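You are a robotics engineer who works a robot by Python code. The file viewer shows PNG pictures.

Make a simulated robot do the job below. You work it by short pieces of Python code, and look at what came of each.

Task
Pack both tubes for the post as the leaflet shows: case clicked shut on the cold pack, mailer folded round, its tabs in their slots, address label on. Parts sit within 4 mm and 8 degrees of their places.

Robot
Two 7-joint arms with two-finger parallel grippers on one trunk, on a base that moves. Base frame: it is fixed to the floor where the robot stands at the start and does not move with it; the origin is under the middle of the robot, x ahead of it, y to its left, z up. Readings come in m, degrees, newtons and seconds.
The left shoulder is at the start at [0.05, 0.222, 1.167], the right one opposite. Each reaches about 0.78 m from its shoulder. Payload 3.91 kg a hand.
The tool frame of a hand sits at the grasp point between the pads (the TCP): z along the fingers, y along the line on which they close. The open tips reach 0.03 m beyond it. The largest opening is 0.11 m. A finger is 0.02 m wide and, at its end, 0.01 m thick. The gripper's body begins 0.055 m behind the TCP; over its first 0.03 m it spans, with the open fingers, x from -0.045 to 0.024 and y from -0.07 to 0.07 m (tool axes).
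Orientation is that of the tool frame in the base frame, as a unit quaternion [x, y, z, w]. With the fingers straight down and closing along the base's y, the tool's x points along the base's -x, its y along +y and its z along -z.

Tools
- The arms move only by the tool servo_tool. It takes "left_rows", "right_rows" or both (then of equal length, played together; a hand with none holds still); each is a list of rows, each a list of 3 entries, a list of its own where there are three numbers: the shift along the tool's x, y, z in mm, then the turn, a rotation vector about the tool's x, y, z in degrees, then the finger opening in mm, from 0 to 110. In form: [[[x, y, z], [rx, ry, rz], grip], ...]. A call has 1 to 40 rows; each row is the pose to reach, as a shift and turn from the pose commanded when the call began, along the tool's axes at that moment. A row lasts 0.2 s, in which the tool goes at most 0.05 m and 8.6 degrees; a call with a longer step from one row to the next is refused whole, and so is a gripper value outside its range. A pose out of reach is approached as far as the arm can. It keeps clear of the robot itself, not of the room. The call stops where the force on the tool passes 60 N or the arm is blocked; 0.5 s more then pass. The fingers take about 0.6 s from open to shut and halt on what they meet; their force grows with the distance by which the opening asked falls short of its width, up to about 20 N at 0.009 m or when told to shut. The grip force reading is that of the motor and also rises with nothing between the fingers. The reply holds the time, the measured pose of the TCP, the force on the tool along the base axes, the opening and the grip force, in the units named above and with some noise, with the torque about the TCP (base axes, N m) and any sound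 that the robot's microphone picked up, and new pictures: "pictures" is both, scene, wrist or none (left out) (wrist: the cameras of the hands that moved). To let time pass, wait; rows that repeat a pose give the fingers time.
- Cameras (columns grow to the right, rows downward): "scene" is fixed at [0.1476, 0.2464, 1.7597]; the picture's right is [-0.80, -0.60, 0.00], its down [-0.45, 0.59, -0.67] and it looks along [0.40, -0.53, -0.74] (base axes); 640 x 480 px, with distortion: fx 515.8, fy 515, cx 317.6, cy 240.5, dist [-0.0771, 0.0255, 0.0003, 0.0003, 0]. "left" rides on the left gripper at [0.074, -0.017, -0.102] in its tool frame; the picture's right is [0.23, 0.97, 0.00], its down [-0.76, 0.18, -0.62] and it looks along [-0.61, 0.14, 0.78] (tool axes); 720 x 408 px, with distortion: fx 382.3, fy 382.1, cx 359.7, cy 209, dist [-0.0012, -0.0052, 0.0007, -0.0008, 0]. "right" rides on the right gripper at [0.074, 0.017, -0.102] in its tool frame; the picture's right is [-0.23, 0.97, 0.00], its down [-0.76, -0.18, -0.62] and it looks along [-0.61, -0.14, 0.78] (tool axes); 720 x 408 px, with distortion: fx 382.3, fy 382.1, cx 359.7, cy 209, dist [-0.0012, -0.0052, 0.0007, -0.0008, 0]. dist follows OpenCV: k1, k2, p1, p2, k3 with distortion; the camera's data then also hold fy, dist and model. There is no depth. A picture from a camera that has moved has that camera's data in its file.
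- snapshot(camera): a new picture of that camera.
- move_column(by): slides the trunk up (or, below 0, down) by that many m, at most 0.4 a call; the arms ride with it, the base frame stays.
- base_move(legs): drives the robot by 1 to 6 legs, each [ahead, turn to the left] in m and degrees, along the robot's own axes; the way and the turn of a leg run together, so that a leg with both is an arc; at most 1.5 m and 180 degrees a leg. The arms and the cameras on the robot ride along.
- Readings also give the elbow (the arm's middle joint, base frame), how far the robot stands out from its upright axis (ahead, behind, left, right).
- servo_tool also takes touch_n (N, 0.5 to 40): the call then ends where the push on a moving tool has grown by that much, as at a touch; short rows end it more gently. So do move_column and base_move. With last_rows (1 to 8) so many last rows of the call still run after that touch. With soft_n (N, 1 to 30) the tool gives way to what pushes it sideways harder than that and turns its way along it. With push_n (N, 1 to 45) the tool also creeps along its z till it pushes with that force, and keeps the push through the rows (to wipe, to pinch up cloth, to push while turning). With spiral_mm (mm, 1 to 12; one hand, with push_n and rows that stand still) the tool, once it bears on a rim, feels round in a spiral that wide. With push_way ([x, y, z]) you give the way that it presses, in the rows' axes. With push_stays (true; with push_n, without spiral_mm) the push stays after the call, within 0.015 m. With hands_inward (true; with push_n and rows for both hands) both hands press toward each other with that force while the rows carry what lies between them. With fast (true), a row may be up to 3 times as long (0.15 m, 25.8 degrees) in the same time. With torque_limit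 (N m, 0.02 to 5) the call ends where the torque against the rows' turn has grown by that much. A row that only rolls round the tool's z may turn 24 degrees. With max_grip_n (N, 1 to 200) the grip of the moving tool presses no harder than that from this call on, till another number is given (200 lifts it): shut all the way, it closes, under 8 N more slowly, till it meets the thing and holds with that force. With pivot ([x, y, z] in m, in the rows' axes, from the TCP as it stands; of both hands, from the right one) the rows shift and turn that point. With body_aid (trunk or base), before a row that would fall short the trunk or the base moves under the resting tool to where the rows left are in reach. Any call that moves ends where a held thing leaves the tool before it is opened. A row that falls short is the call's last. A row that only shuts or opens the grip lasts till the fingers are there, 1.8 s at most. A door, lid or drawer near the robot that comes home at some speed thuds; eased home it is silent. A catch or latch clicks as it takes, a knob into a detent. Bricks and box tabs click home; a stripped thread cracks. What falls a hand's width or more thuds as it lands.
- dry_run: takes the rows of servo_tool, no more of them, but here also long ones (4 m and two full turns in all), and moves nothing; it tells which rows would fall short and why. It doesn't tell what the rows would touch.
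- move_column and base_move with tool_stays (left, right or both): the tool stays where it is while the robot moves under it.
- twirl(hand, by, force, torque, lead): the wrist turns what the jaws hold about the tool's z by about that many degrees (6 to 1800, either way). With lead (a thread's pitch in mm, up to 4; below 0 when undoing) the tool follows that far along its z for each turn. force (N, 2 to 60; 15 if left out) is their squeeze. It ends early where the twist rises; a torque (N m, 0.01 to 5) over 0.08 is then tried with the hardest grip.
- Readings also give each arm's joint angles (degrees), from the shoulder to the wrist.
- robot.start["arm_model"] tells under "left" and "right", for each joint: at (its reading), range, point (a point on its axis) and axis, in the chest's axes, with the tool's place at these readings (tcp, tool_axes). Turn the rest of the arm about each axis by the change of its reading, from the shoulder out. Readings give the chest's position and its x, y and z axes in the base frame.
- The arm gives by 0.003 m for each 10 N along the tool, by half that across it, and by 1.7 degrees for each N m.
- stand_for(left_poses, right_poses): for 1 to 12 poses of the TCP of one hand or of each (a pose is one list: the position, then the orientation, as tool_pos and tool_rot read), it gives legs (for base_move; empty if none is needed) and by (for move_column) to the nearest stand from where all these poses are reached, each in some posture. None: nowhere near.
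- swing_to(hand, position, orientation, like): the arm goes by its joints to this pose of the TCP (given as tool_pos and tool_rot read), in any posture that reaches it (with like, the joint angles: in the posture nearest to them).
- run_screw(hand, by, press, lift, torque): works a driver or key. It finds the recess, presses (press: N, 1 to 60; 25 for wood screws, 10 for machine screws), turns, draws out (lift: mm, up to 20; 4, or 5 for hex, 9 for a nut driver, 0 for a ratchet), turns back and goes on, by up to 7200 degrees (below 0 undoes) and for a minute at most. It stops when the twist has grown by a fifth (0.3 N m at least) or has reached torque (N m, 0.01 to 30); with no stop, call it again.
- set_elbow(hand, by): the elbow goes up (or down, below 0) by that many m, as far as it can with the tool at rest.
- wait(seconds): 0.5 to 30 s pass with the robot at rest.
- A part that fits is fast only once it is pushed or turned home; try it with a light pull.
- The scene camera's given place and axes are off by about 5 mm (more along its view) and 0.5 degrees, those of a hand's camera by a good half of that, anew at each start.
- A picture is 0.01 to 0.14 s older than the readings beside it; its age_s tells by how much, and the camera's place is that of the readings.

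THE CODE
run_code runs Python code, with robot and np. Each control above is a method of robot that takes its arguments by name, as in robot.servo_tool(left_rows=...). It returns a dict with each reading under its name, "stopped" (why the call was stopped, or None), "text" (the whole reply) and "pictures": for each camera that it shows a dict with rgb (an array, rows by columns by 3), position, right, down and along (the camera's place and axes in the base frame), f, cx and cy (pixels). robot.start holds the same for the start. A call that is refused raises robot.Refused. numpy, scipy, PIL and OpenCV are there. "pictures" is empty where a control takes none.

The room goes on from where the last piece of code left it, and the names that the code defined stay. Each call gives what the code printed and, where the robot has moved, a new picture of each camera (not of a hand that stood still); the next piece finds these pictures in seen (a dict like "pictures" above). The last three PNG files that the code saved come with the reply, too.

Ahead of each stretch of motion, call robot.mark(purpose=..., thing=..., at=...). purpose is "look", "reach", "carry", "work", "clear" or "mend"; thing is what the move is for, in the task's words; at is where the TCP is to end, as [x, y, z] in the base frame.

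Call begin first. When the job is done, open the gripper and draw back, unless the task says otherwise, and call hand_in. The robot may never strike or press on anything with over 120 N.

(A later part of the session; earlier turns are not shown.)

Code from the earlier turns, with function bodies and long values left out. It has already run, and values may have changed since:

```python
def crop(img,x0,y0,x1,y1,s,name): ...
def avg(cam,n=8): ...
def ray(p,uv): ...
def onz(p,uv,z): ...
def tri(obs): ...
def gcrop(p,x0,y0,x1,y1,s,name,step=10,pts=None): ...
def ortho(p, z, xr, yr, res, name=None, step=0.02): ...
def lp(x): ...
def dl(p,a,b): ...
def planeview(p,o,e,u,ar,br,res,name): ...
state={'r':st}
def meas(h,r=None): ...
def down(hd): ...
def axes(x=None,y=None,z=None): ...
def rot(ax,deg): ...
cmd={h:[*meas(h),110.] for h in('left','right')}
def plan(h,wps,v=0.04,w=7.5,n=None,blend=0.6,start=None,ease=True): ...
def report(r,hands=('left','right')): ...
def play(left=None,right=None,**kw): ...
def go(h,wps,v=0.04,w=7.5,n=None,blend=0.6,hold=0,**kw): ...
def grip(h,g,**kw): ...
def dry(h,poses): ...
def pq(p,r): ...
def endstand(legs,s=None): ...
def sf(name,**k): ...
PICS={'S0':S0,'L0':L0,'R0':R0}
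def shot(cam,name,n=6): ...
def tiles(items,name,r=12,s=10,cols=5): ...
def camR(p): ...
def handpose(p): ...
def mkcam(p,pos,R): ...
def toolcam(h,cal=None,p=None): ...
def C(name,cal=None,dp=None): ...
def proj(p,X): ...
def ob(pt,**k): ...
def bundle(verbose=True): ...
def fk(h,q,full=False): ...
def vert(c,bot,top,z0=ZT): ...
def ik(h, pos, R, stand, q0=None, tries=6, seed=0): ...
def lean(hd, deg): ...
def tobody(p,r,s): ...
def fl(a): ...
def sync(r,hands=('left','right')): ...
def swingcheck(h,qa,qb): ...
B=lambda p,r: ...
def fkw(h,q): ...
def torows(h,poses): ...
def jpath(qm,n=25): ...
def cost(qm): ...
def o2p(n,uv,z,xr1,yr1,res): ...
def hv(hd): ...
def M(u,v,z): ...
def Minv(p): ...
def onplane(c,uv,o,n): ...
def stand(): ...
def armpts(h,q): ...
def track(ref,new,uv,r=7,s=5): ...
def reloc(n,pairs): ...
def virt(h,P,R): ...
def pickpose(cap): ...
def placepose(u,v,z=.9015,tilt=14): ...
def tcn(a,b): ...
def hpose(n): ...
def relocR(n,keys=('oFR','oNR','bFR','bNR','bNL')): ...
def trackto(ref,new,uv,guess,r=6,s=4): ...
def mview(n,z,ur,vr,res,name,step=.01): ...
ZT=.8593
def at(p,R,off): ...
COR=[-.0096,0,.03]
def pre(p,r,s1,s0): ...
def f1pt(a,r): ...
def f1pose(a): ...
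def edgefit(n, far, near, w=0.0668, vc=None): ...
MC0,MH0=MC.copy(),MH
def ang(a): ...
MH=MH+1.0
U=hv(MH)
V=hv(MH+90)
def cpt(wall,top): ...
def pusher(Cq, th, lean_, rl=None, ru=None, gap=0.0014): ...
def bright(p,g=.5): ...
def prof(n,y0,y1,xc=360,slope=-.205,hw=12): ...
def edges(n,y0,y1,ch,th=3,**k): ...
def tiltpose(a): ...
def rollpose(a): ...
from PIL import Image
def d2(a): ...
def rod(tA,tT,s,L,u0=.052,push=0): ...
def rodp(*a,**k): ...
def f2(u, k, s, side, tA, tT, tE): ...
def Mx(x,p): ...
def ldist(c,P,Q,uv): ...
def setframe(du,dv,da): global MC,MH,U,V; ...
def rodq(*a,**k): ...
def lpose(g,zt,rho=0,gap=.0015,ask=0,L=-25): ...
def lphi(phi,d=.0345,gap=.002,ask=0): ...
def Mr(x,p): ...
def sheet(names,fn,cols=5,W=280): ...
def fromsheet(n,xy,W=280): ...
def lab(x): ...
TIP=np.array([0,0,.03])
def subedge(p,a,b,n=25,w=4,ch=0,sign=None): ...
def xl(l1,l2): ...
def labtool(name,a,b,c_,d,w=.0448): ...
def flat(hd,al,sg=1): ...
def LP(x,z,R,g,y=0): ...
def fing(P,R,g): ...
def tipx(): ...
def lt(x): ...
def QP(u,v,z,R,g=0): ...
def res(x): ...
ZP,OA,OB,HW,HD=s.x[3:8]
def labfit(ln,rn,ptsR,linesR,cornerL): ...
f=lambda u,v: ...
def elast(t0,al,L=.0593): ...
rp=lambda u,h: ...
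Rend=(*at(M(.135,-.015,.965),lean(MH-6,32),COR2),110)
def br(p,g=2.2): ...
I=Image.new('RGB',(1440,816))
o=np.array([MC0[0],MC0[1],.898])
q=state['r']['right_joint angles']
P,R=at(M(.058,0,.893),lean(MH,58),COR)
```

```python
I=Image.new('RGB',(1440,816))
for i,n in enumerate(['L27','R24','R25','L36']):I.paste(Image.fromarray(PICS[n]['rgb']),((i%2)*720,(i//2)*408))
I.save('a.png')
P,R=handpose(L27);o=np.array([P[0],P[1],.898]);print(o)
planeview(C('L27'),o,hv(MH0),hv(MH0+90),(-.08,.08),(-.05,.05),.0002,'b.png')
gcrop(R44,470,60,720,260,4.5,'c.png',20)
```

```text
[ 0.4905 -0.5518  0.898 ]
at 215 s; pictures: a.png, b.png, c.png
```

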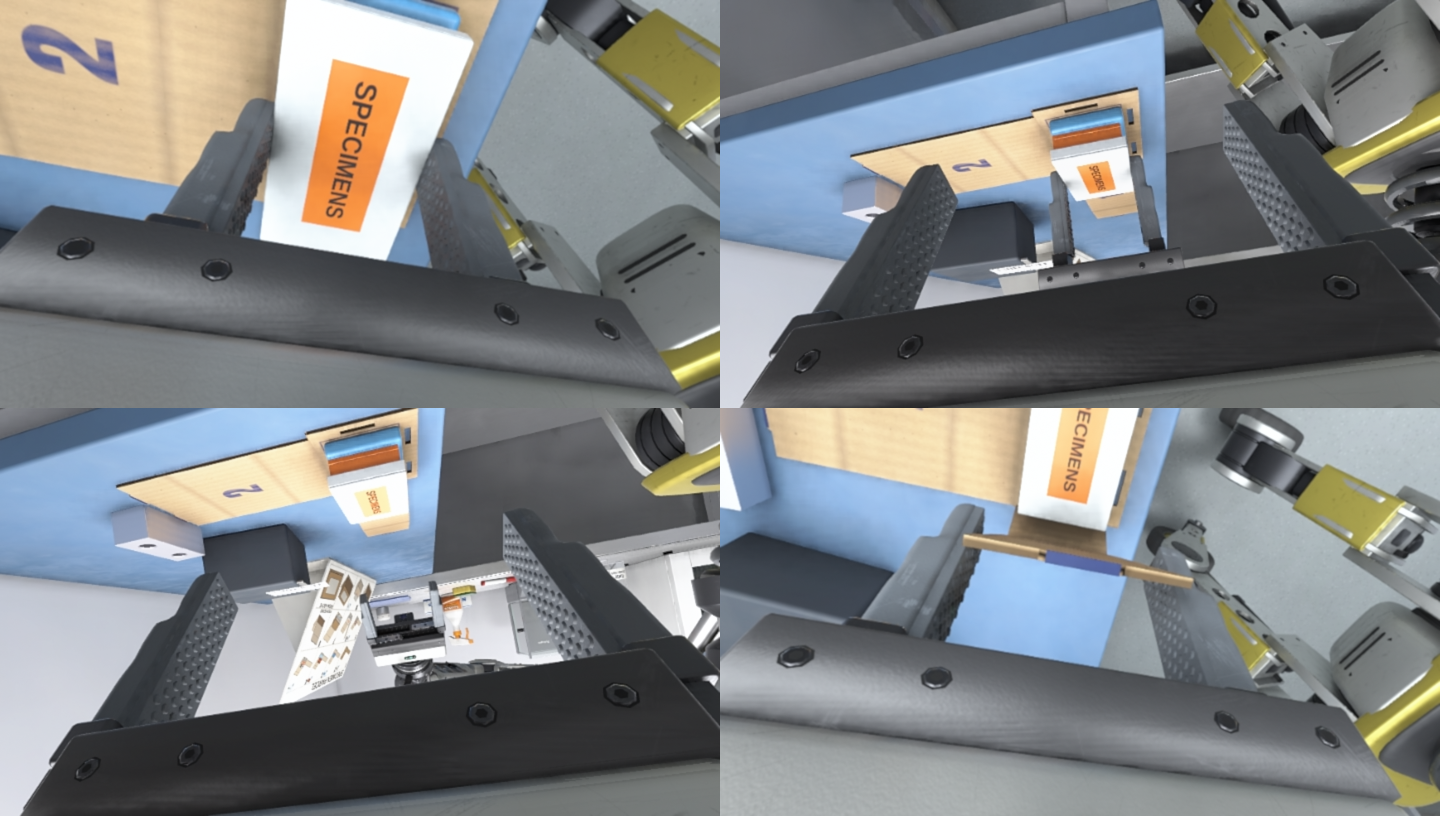

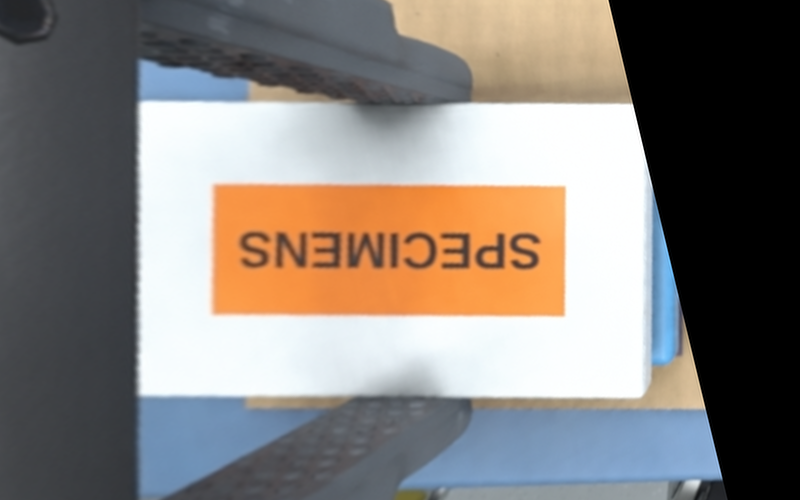

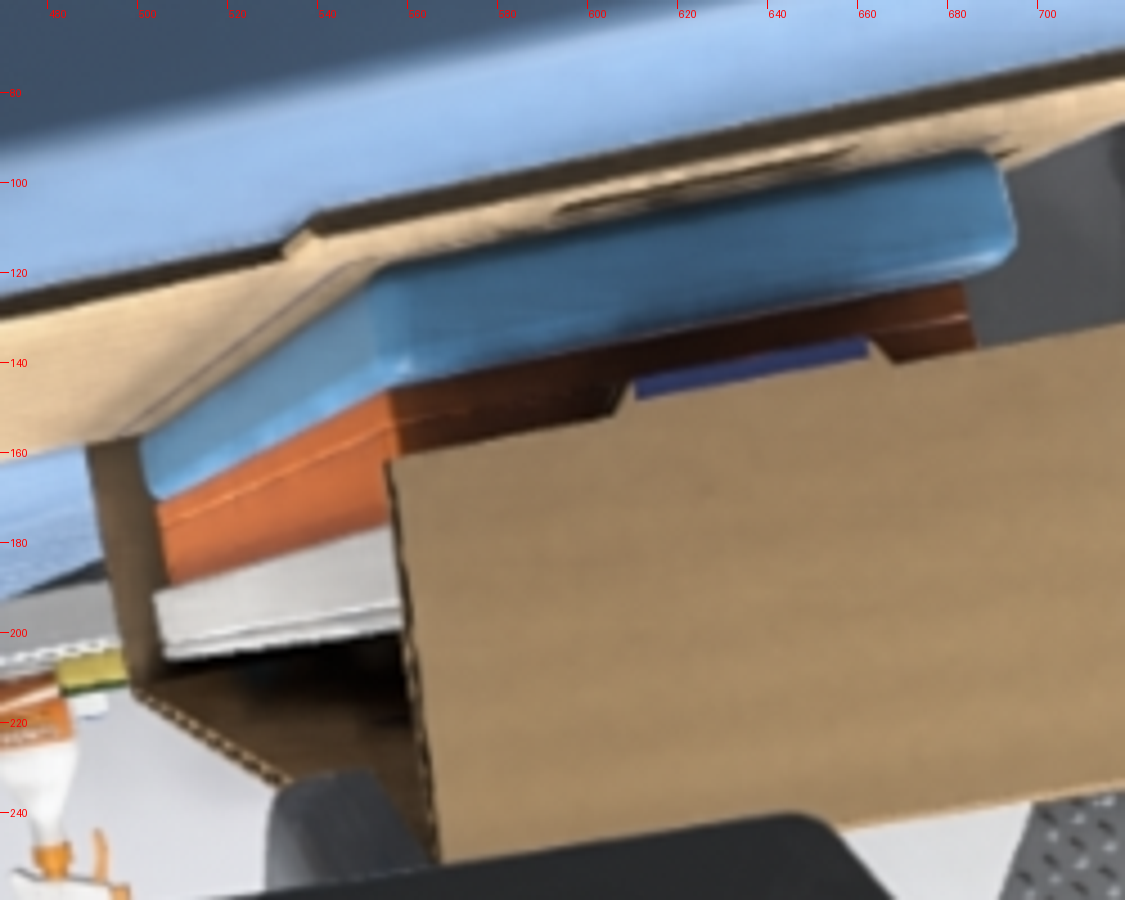

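```python
Rl=flat(MH,45)
pl=plan('left',[QP(-.075,-.012,ZP+.045,flat(MH,43),10),QP(-.045,0,ZP+.022,Rl,0),(*QP(-.045,0,ZP+.010,Rl,0),2.5),(*QP(-.045,0,ZP+.0005,Rl,0),5)],v=.02,blend=.5)
Rp=lean(MH,58)
pr=plan('right',[(*at(M(.088,-.003,.903),lean(MH-1,55),COR),0),(*at(M(.069,-.001,.897),Rp,COR),0,2)],n=len(pl))
robot.mark(purpose='mend',thing='mailer, square the inner flap',at=fl(at(M(.055,-.001,.894),Rp,COR)[0]))
r=play(left=pl+[pl[-1]]*2,right=pr)
shot('right','R75',10);shot('left','L79',10)
gcrop(R75,240,50,490,250,5,'a.png',20)
P,R=meas('right');print(Minv(P+R.apply(COR)))
```

```text
t 217.3 stopped: None {'left_mean force': [-0.09, 2.94, 11.01], 'right_mean force': [0.28, -0.71, 0.28], "left joints allow a turn about the tool's z of": [70.0, -360.0], "right joints allow a turn about the tool's z of": [80.0, -270.0]}
  left [ 0.5072 -0.4906  0.9346] err mm [ 3.9 -0.9  5.2] deg [-0.7 -0.  -0.1] F [-0.9, 3.2, 11.6] T [-0.13, 0.04, -0.03] open 0.0 14.2 q [98.6, 34.9, -118.8, 109.6, -79.5, 20.0, -105.1]
  right [ 0.4855 -0.6551  0.9045] err mm [ 1.1  1.1 -0.3] deg [ 0.1 -0.4 -0.1] F [-0.2, -0.3, -0.4] T [-0.01, -0.02, -0.02] open 0.0003 15.9 q [49.1, 47.1, -55.8, 80.2, -58.5, 76.3, 95.1]
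R75 cam in tool [ 0.0743  0.0178 -0.1038] [-0.6066 -0.1425  0.7822]
L79 cam in tool [ 0.0752 -0.0175 -0.1038] [-0.6061  0.1401  0.7829]
[0.0677 0.0001 0.8968]
at 217 s; pictures: scene, right, left, a.png
```

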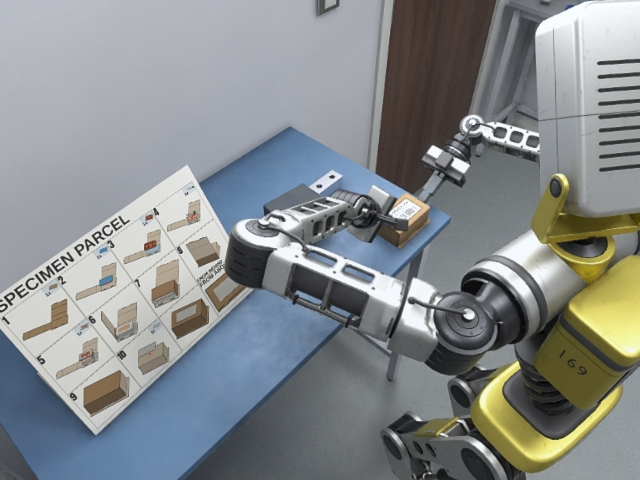

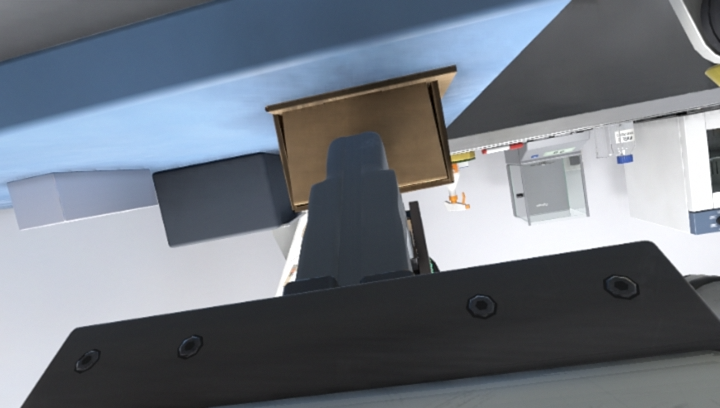

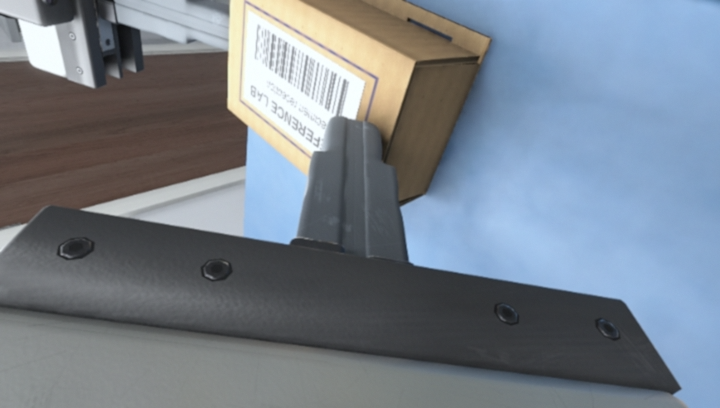

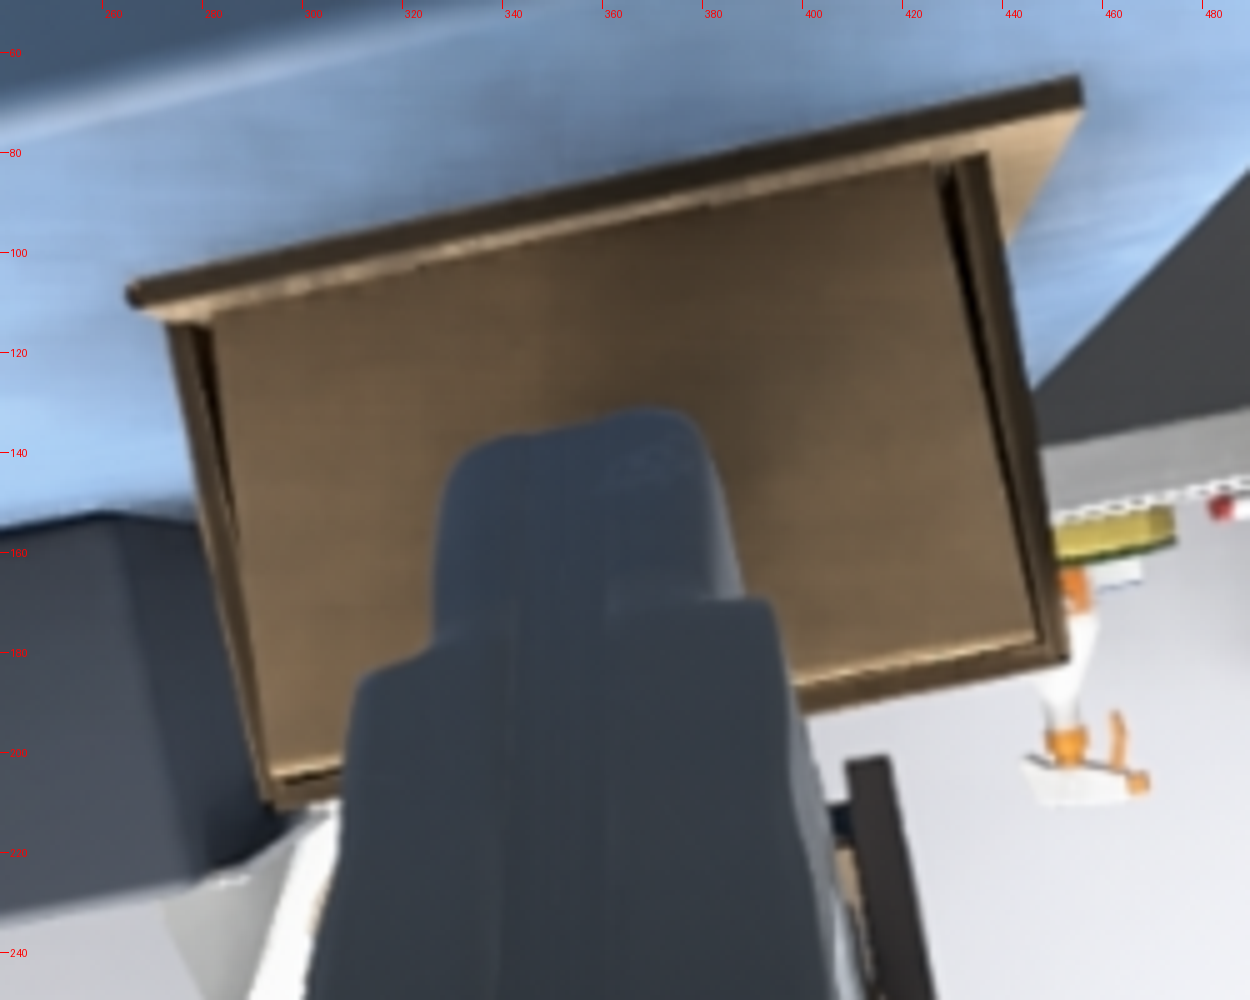

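```python
P,R,_=cmd['left'];r=play(left=[(P+[0,0,-.002],R,0),(P+[0,0,-.004],R,0)],right=[(*at(M(.0675,-.001,.897),Rp,COR),0),(*at(M(.0655,-.001,.897),Rp,COR),0)])
r=go('right',[(*at(M(.0555,-.001,.895),Rp,COR),0)],v=.002,hold=3,touch_n=7)
shot('right','R76',10);shot('left','L80',10)
gcrop(R76,240,50,490,250,5,'a.png',20)
P,R=meas('right');print(Minv(P+R.apply(COR)))
I=Image.new('RGB',(1200,1000))
for i,n in enumerate(['L79','L80']): gcrop(br(PICS[n],1.6),375,20,495,220,5,'t.png',20);I.paste(Image.open('t.png'),(i*600,0))
I.save('t.png')
```

```text
t 218.7 stopped: None {"left joints allow a turn about the tool's z of": [70.0, -360.0], "right joints allow a turn about the tool's z of": [80.0, -270.0]}
  left [ 0.5069 -0.491   0.9337] err mm [ 3.6 -1.3  8.3] deg [-1.2 -0.  -0.2] F [-0.2, 4.7, 16.6] T [-0.15, 0.04, -0.03] open 0.0 14.2 q [98.2, 35.0, -118.7, 109.5, -79.6, 19.6, -105.3]
  right [ 0.4839 -0.653   0.9057] err mm [-0.9 -0.3  0.9] deg [-0.1 -0.3 -0.1] F [0.4, 0.4, -0.4] T [0.0, 0.03, 0.04] open 0.0003 15.6 q [49.1, 47.1, -55.9, 80.8, -58.7, 75.8, 95.6]
t 220.5 stopped: stopped in row 6 (right hand): the force on the tool changed by as much as was asked; the commanded pose now lies on the row's line, as far along as the tool got {"right joints allow a turn about the tool's z of": [80.0, -270.0], 'stopped in row 6 (right hand)': "the force on the tool changed by as much as was asked; the commanded pose now lies on the row's line, as far along as the tool got"}
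  right [ 0.4872 -0.6504  0.9024] err mm [0. 0. 0.] deg [0. 0. 0.] F [-0.4, 0.2, 0.4] T [0.0, -0.01, 0.03] open 0.0003 16.1 q [49.1, 46.7, -56.1, 80.7, -58.9, 75.5, 95.7]
R76 cam in tool [ 0.0729  0.0186 -0.1042] [-0.6093 -0.1416  0.7802]
L80 cam in tool [ 0.0746 -0.0166 -0.1022] [-0.6085  0.1412  0.7809]
[0.0629 0.0013 0.8947]
at 220 s; pictures: scene, right, a.png, t.png
```

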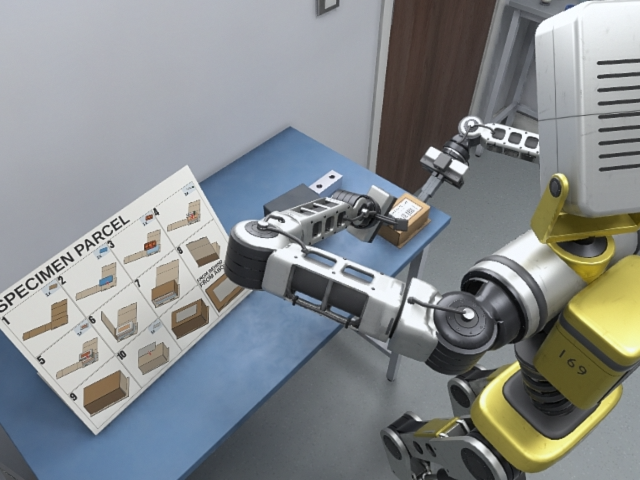

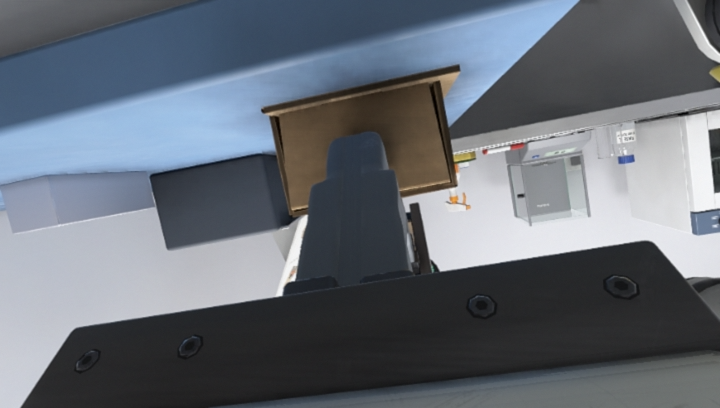

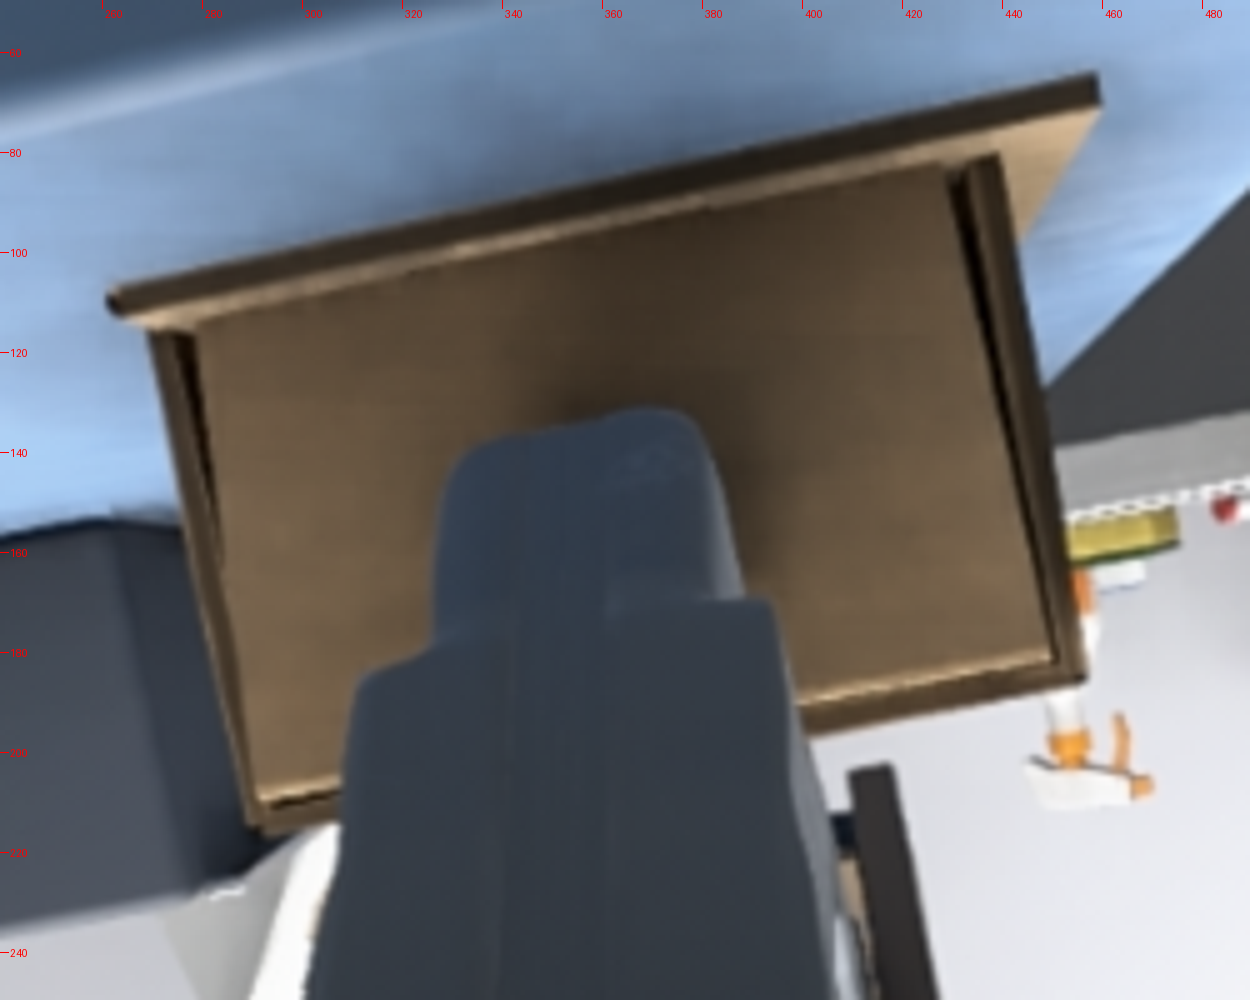

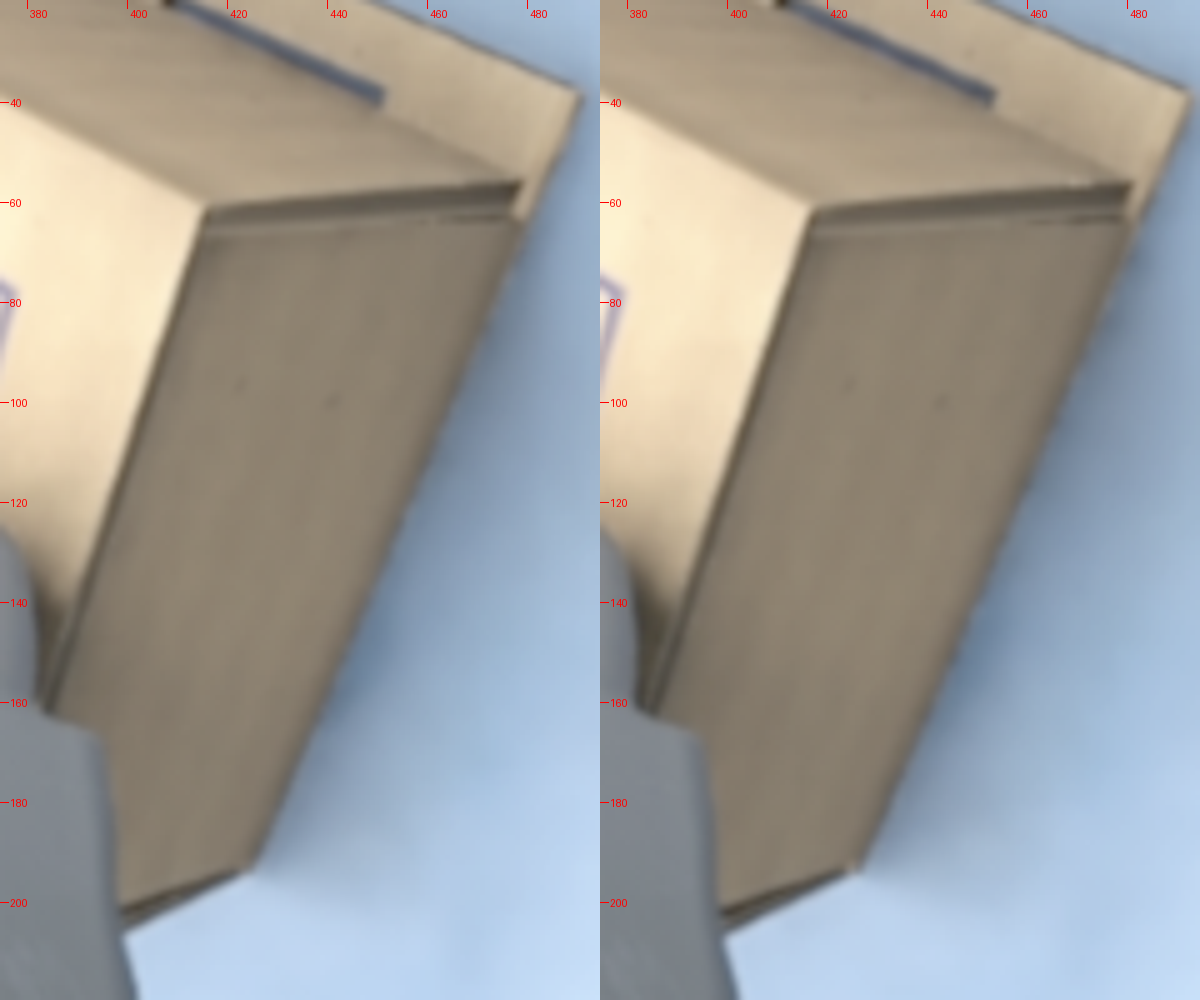

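```python
Rl=flat(MH,42)
pl=plan('left',[(*QP(-.046,0,ZP+.0115,flat(MH,45),0),1),QP(-.058,0,ZP+.011,Rl,0),QP(-.0605,0,ZP+.004,Rl,0),QP(-.0595,0,ZP+.0015,Rl,0)],v=.005,blend=.3)
n=len(pl)
pr=[tuple(cmd['right'])]*n+plan('right',[(*at(M(.0545,-.0005,.8955),Rp,COR),0)],v=.002)
r=play(left=pl,right=pr+[pr[-1]]*4)
shot('right','R77',10);shot('left','L81',10)
gcrop(R77,240,50,490,250,5,'a.png',20)
P,R=meas('right');print(Minv(P+R.apply(COR)));P,R=meas('left');print(Minv(P+R.apply(TIP)))
gcrop(br(L81,1.5),300,10,500,230,4.5,'t.png',20)
```

```text
t 225.1 stopped: None {'left_mean force': [-0.23, 0.07, 0.11], 'right_mean force': [-0.02, -0.38, -0.05], "left joints allow a turn about the tool's z of": [60.0, -360.0], "right joints allow a turn about the tool's z of": [80.0, -270.0]}
  left [ 0.5095 -0.4758  0.9369] err mm [ 4.3 -1.6  7.6] deg [-1.3 -0.1  0. ] F [1.1, 0.6, -0.4] T [0.02, -0.02, 0.0] open 0.0 14.0 q [95.5, 40.3, -116.3, 111.6, -77.7, 19.2, -111.1]
  right [ 0.4856 -0.6408  0.9034] err mm [-1.   1.1  0.1] deg [-0.  -0.3 -0.2] F [0.6, -0.8, -0.5] T [-0.02, -0.02, 0.0] open 0.0003 16.3 q [48.8, 46.8, -56.3, 82.8, -59.4, 74.1, 97.1]
R77 cam in tool [ 0.0733  0.0187 -0.1034] [-0.608  -0.1419  0.7811]
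L81 cam in tool [ 0.0752 -0.017  -0.1029] [-0.6063  0.1418  0.7825]
[ 0.0535 -0.0015  0.8957]
[-0.0599  0.0021  0.9173]
at 225 s; pictures: scene, right, left, a.png, t.png
```

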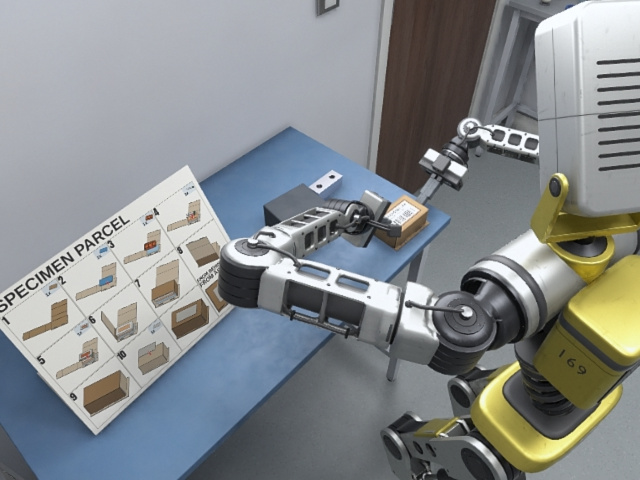

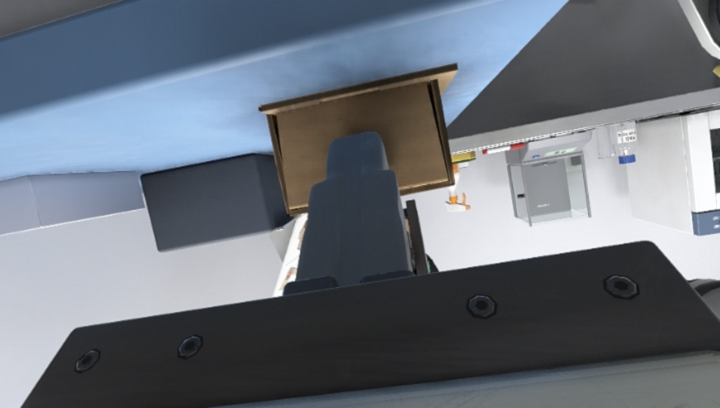

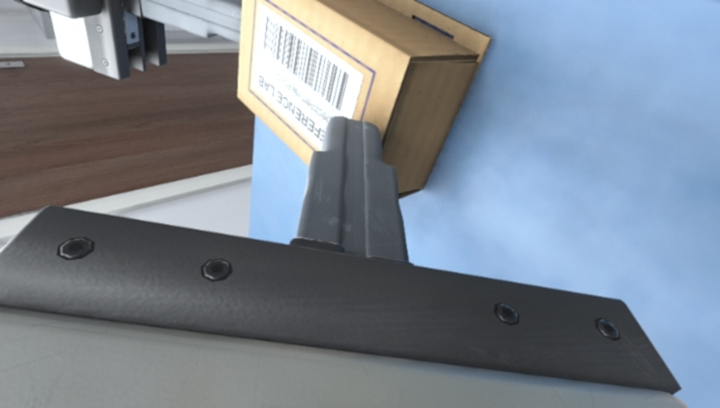

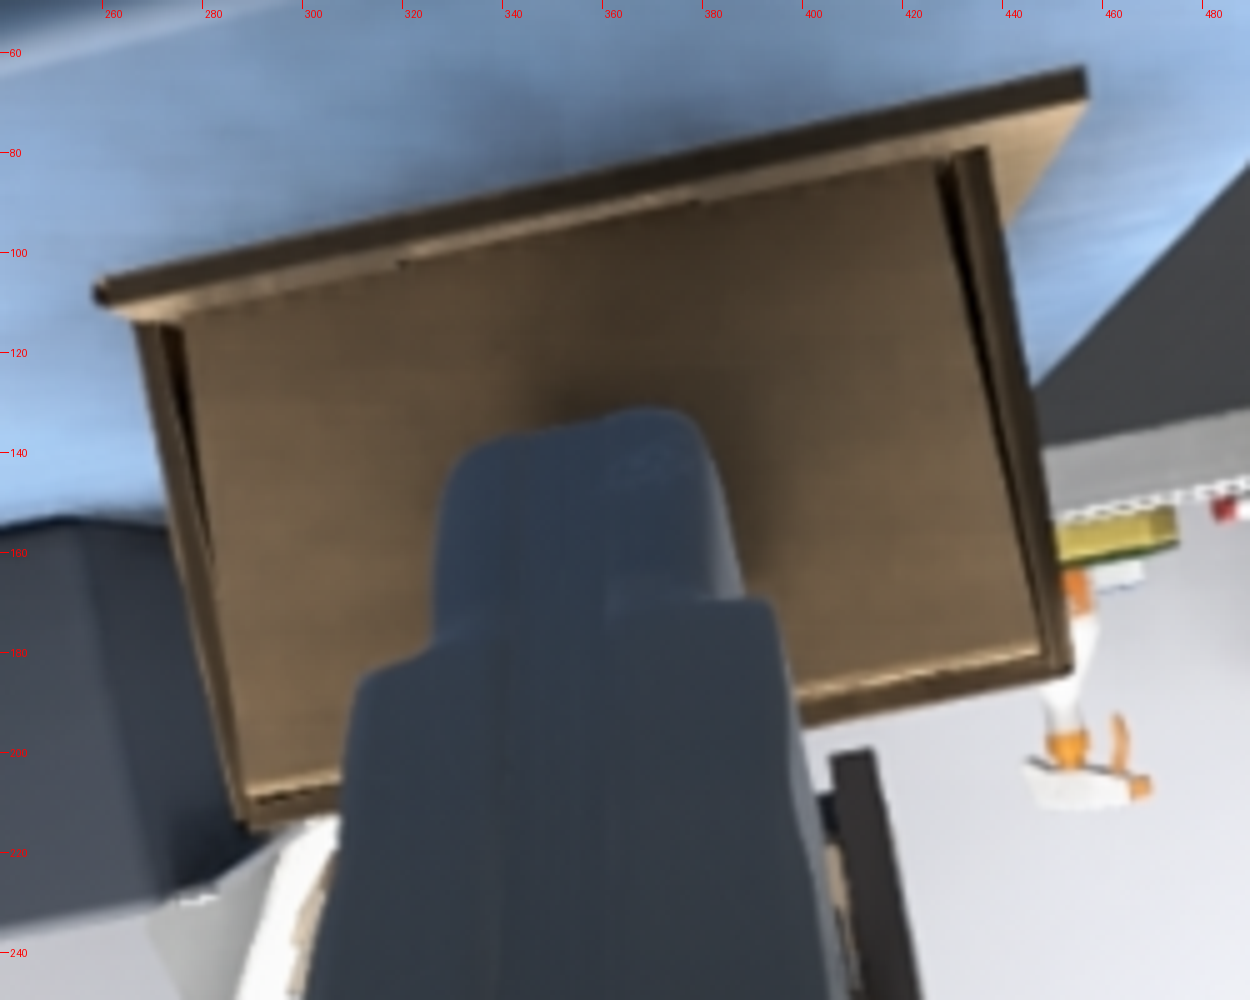

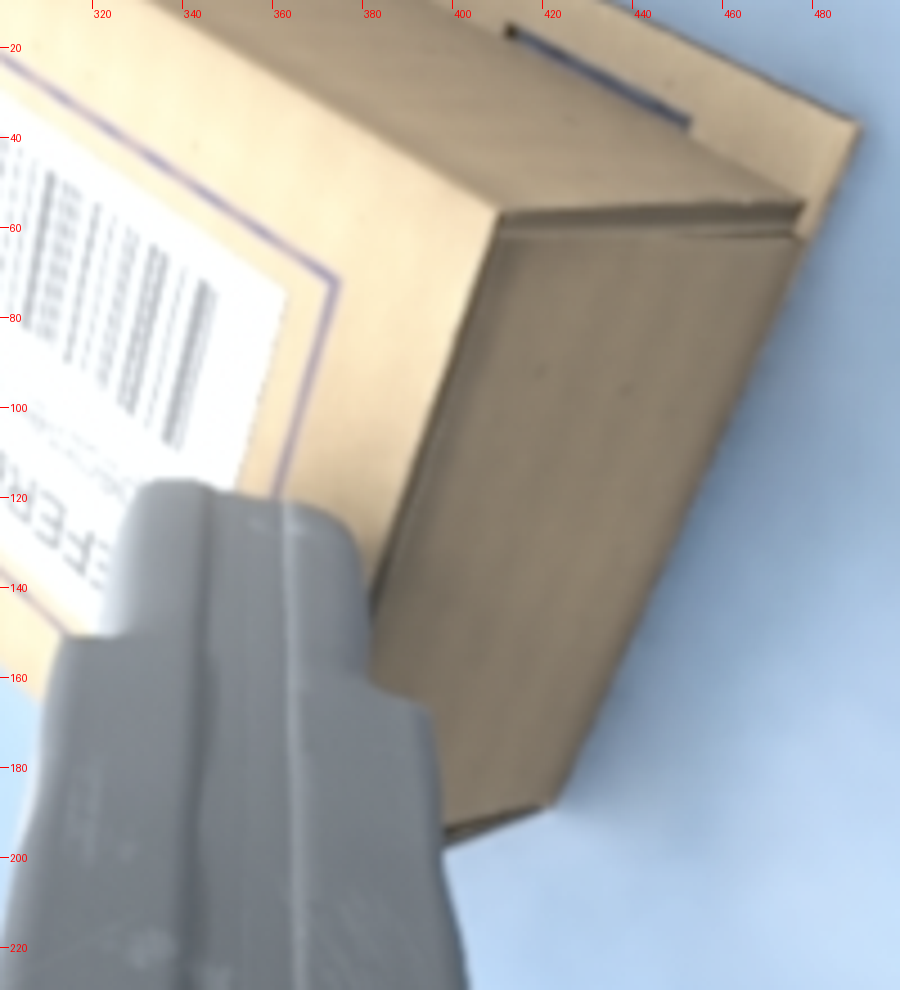

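```python
sync(state['r'],('left',))
c=C('L81')
for uv in[(410.5,56.5),(383.5,135),(374.5,72),(238,95)]:print(uv,Minv(onz(c,uv,.9088)))
P,R=hpose('L81');print('tip',Minv(P+R.apply(TIP)))
def shear(n,t1,t2,b):
    a=edgefit(n,*t1,.0665)[0];c_=edgefit(n,*t2,.0745)[0];d=edgefit(n,*b,.0665)[0];print(n,'top1',a,'top2',c_,'foot',d,'lean',np.degrees(np.arctan2(a[0]-d[0],a[2]-d[2])).round(1))
shear('R75',[(293.5,204.5),(447.5,177.5)],[(292.3,211.5),(453.5,181.5)],[(282,112),(426.5,82)])
shear('R76',[(291,209.5),(450,181.5)],[(289.5,216.5),(457,185.5)],[(278.5,114),(429,82.5)])
shear('R77',[(288.5,209),(447.5,180)],[(287,215.5),(454.5,184)],[(276,112.5),(426.5,81)])
```

```text
(410.5, 56.5) [[-0.0702 -0.0357  0.9088]]
(383.5, 135) [[-0.0689 -0.0045  0.9088]]
(374.5, 72) [[-0.056  -0.0243  0.9088]]
(238, 95) [[0.0466 0.033  0.9088]]
tip [-0.0602  0.0017  0.9174]
R75 top1 [ 0.0645 -0.0005  0.904 ] top2 [0.0536 0.0001 0.9073] foot [0.0505 0.0004 0.862 ] lean 18.4
R76 top1 [0.0648 0.0001 0.9043] top2 [0.0553 0.0005 0.9075] foot [0.0527 0.0008 0.8626] lean 16.2
R77 top1 [ 0.0556 -0.0018  0.9041] top2 [ 0.046  -0.0013  0.9072] foot [ 0.0433 -0.0011  0.8622] lean 16.4
at 225 s; pictures: none, as the robot has not moved
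```

```python
P,R,_=cmd['left']
pl=[(P-.003*U,R,0),(P-.006*U+[0,0,-.003],R,0),(P-.007*U+[0,0,-.0065],R,0),(P-.007*U+[0,0,-.008],R,0)]
pr=[tuple(cmd['right'])]*4+plan('right',[(*at(M(.0445,-.0005,.895),Rp,COR),0)],v=.002)
robot.mark(purpose='mend',thing='mailer, square the inner flap',at=fl(pr[-1][0]))
r=play(left=pl,right=pr+[pr[-1]]*4)
shot('right','R78',10);shot('left','L82',10)
gcrop(R78,240,50,490,250,5,'a.png',20)
P,R=meas('right');print(Minv(P+R.apply(COR)));P,R=meas('left');print(Minv(P+R.apply(TIP)))
gcrop(br(L82,1.5),300,10,500,230,4.5,'t.png',20)
```

```text
t 228.2 stopped: None {'left_mean force': [0.91, 8.01, 1.31], 'right_mean force': [-1.75, -9.69, 2.23], "left joints allow a turn about the tool's z of": [60.0, -360.0], "right joints allow a turn about the tool's z of": [80.0, -270.0]}
  left [ 0.5105 -0.4656  0.9274] err mm [ 0.1  3.3 -1.5] deg [ 0.4  0.1 -0. ] F [0.6, 9.3, 1.2] T [0.14, -0.01, -0.07] open 0.0 14.0 q [94.4, 42.1, -116.3, 112.1, -77.4, 19.6, -113.3]
  right [ 0.4867 -0.6361  0.9043] err mm [-1.1 -4.1  1.5] deg [-0.1  0.1 -0.3] F [-1.5, -9.9, 1.6] T [-0.05, -0.01, 0.01] open 0.0003 16.1 q [49.1, 46.3, -56.7, 83.0, -59.9, 73.6, 98.1]
R78 cam in tool [ 0.0737  0.0181 -0.103 ] [-0.6068 -0.142   0.782 ]
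L82 cam in tool [ 0.0746 -0.0178 -0.1046] [-0.6079  0.1398  0.7816]
[ 0.0488 -0.001   0.8965]
[-0.0703  0.0018  0.9077]
at 228 s; pictures: scene, right, left, a.png, t.png
```

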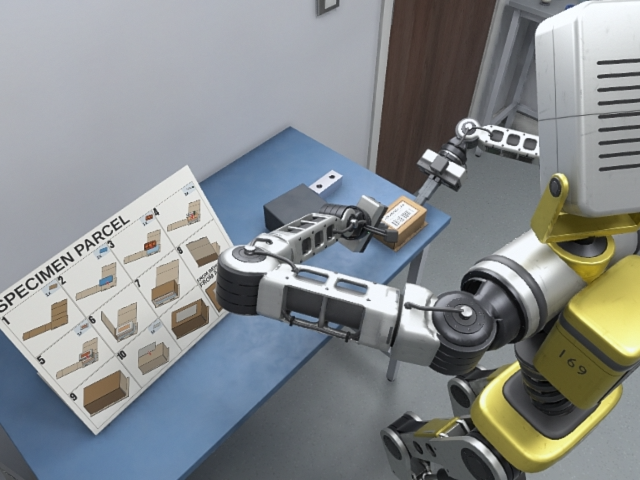

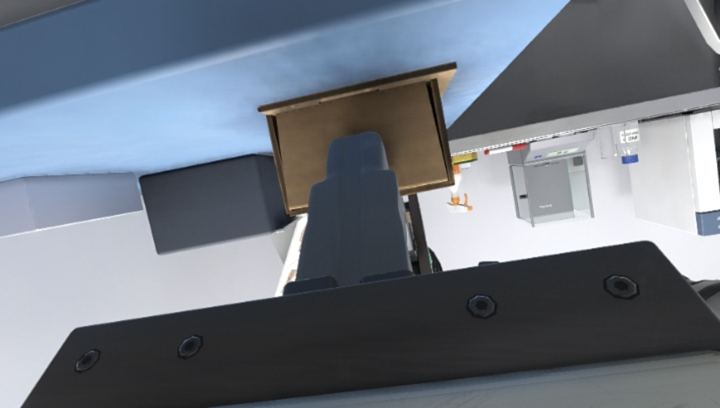

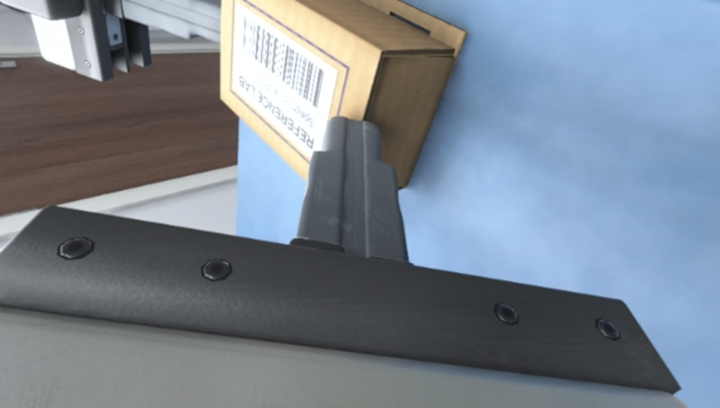

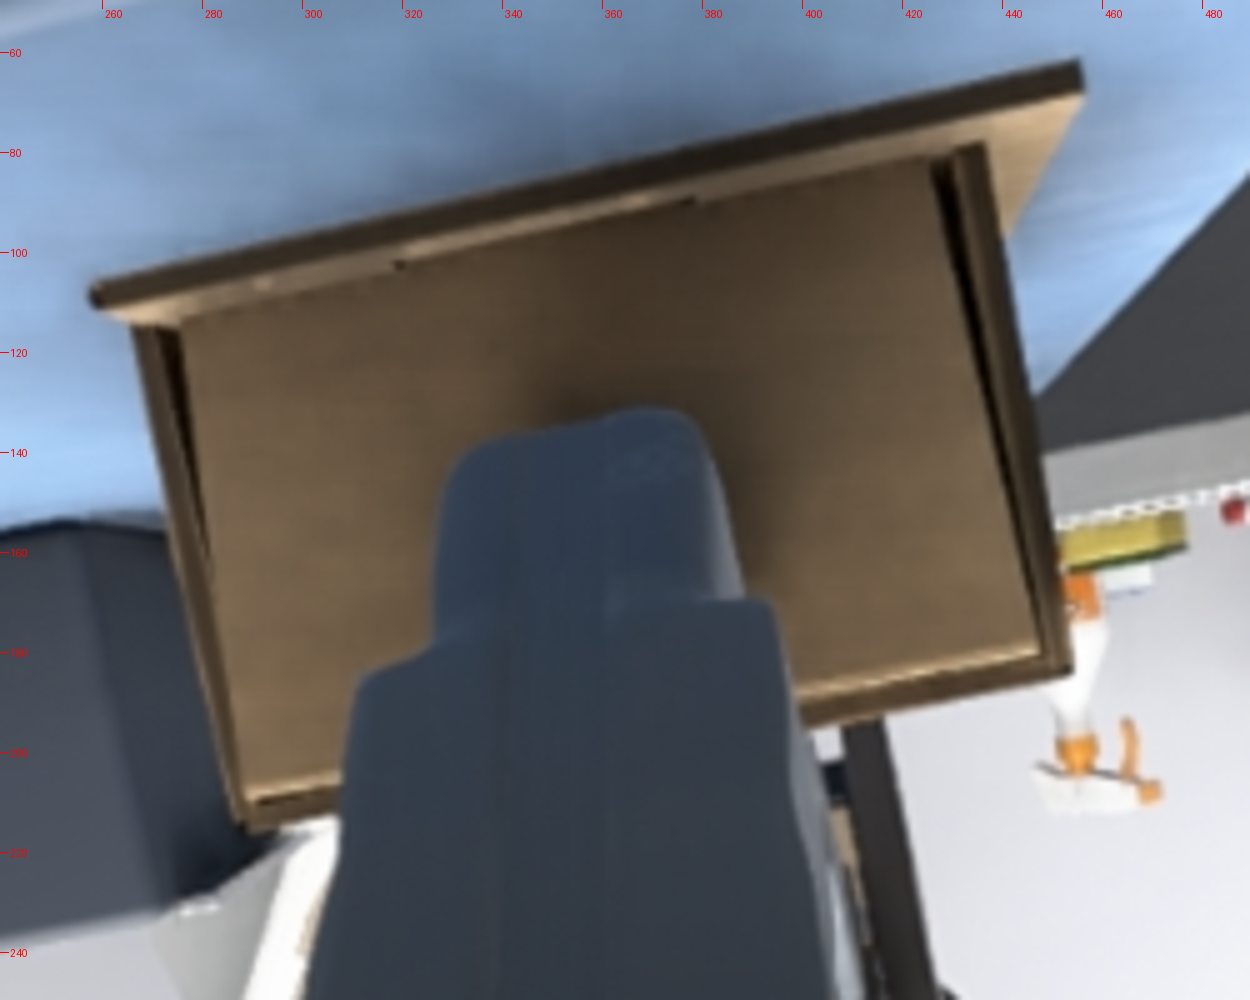

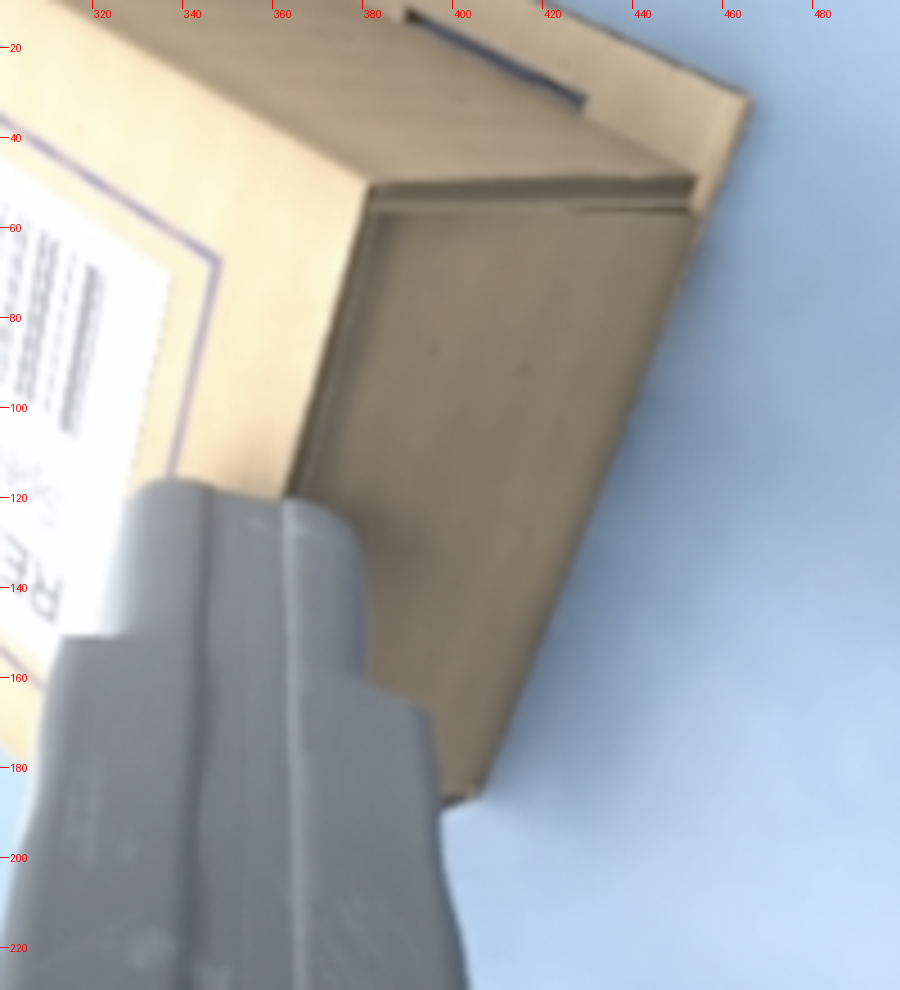

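```python
P,R,_=cmd['left'];Pr,Rr_,_=cmd['right']
Lend=QP(-.145,-.04,ZP+.085,flat(MH,40),110)
pl=plan('left',[(P-.014*U+[0,0,.003],None,0,3.5),(P-.035*U+[0,0,.03],None,10),Lend],n=9)
pr=plan('right',[(Pr+.014*U+[0,0,.001],None,0,3.5),(Pr+.04*U+[0,0,.015],None,15),Rend],n=9)
robot.mark(purpose='clear',thing='parcel',at=fl(Rend[0]))
r=play(left=pl,right=pr)
r=robot.wait(seconds=2);report(r)
shot('right','R79',16);shot('left','L83',16);shot('scene','S33',8)
gcrop(R79,270,20,470,210,5.5,'a.png',20)
gcrop(L83,250,0,450,190,5.5,'b.png',20)
I=Image.new('RGB',(1200,600))
for i,n in enumerate(['S0','S33']): gcrop(PICS[n],160,100,460,400,2,'t.png',50);I.paste(Image.open('t.png'),(i*600,0))
I.save('t.png')
```

```text
t 230.5 stopped: None {"left joints allow a turn about the tool's z of": [50.0, -320.0], "right joints allow a turn about the tool's z of": [50.0, -290.0]}
  left [ 0.4768 -0.3832  1.0118] err mm [ 0.8  0.6 -0.2] deg [ 0.4 -0.1 -0.2] F [-0.2, 0.2, 0.2] T [-0.02, -0.01, -0.01] open 0.1099 0.0 q [105.1, 64.1, -112.4, 129.9, -70.0, 31.9, -117.0]
  right [ 0.4623 -0.6974  0.998 ] err mm [-2.1 -0.1  2.5] deg [ 0.1  0.1 -0.3] F [0.4, -0.4, -0.9] T [0.01, 0.0, -0.02] open 0.11 0.0 q [67.1, 56.6, -59.3, 97.7, -74.0, 85.2, 123.4]
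t 232.5 stopped: None {'left_mean force': [-0.07, 0.16, 0.02], 'right_mean force': [-0.22, -0.05, -0.08]}
  left [ 0.4772 -0.3831  1.0119] err mm [ 1.2  0.7 -0.1] deg [ 0.4 -0.1 -0.2] F [0.1, 0.3, -0.4] T [-0.01, -0.03, 0.02] open 0.1099 0.1 q [105.0, 64.1, -112.3, 129.8, -69.8, 32.0, -117.2]
  right [ 0.4625 -0.6971  0.9978] err mm [-1.9  0.2  2.3] deg [ 0.1  0.1 -0.3] F [0.4, 0.0, 1.1] T [-0.02, 0.02, -0.02] open 0.11 0.1 q [67.0, 56.5, -59.3, 97.6, -74.0, 85.2, 123.3]
R79 cam in tool [ 0.0745  0.0156 -0.1016] [-0.6078 -0.1388  0.782 ]
L83 cam in tool [ 0.0756 -0.017  -0.1028] [-0.6066  0.1407  0.7826]
at 232 s; pictures: scene, right, left, a.png, b.png, t.png
```

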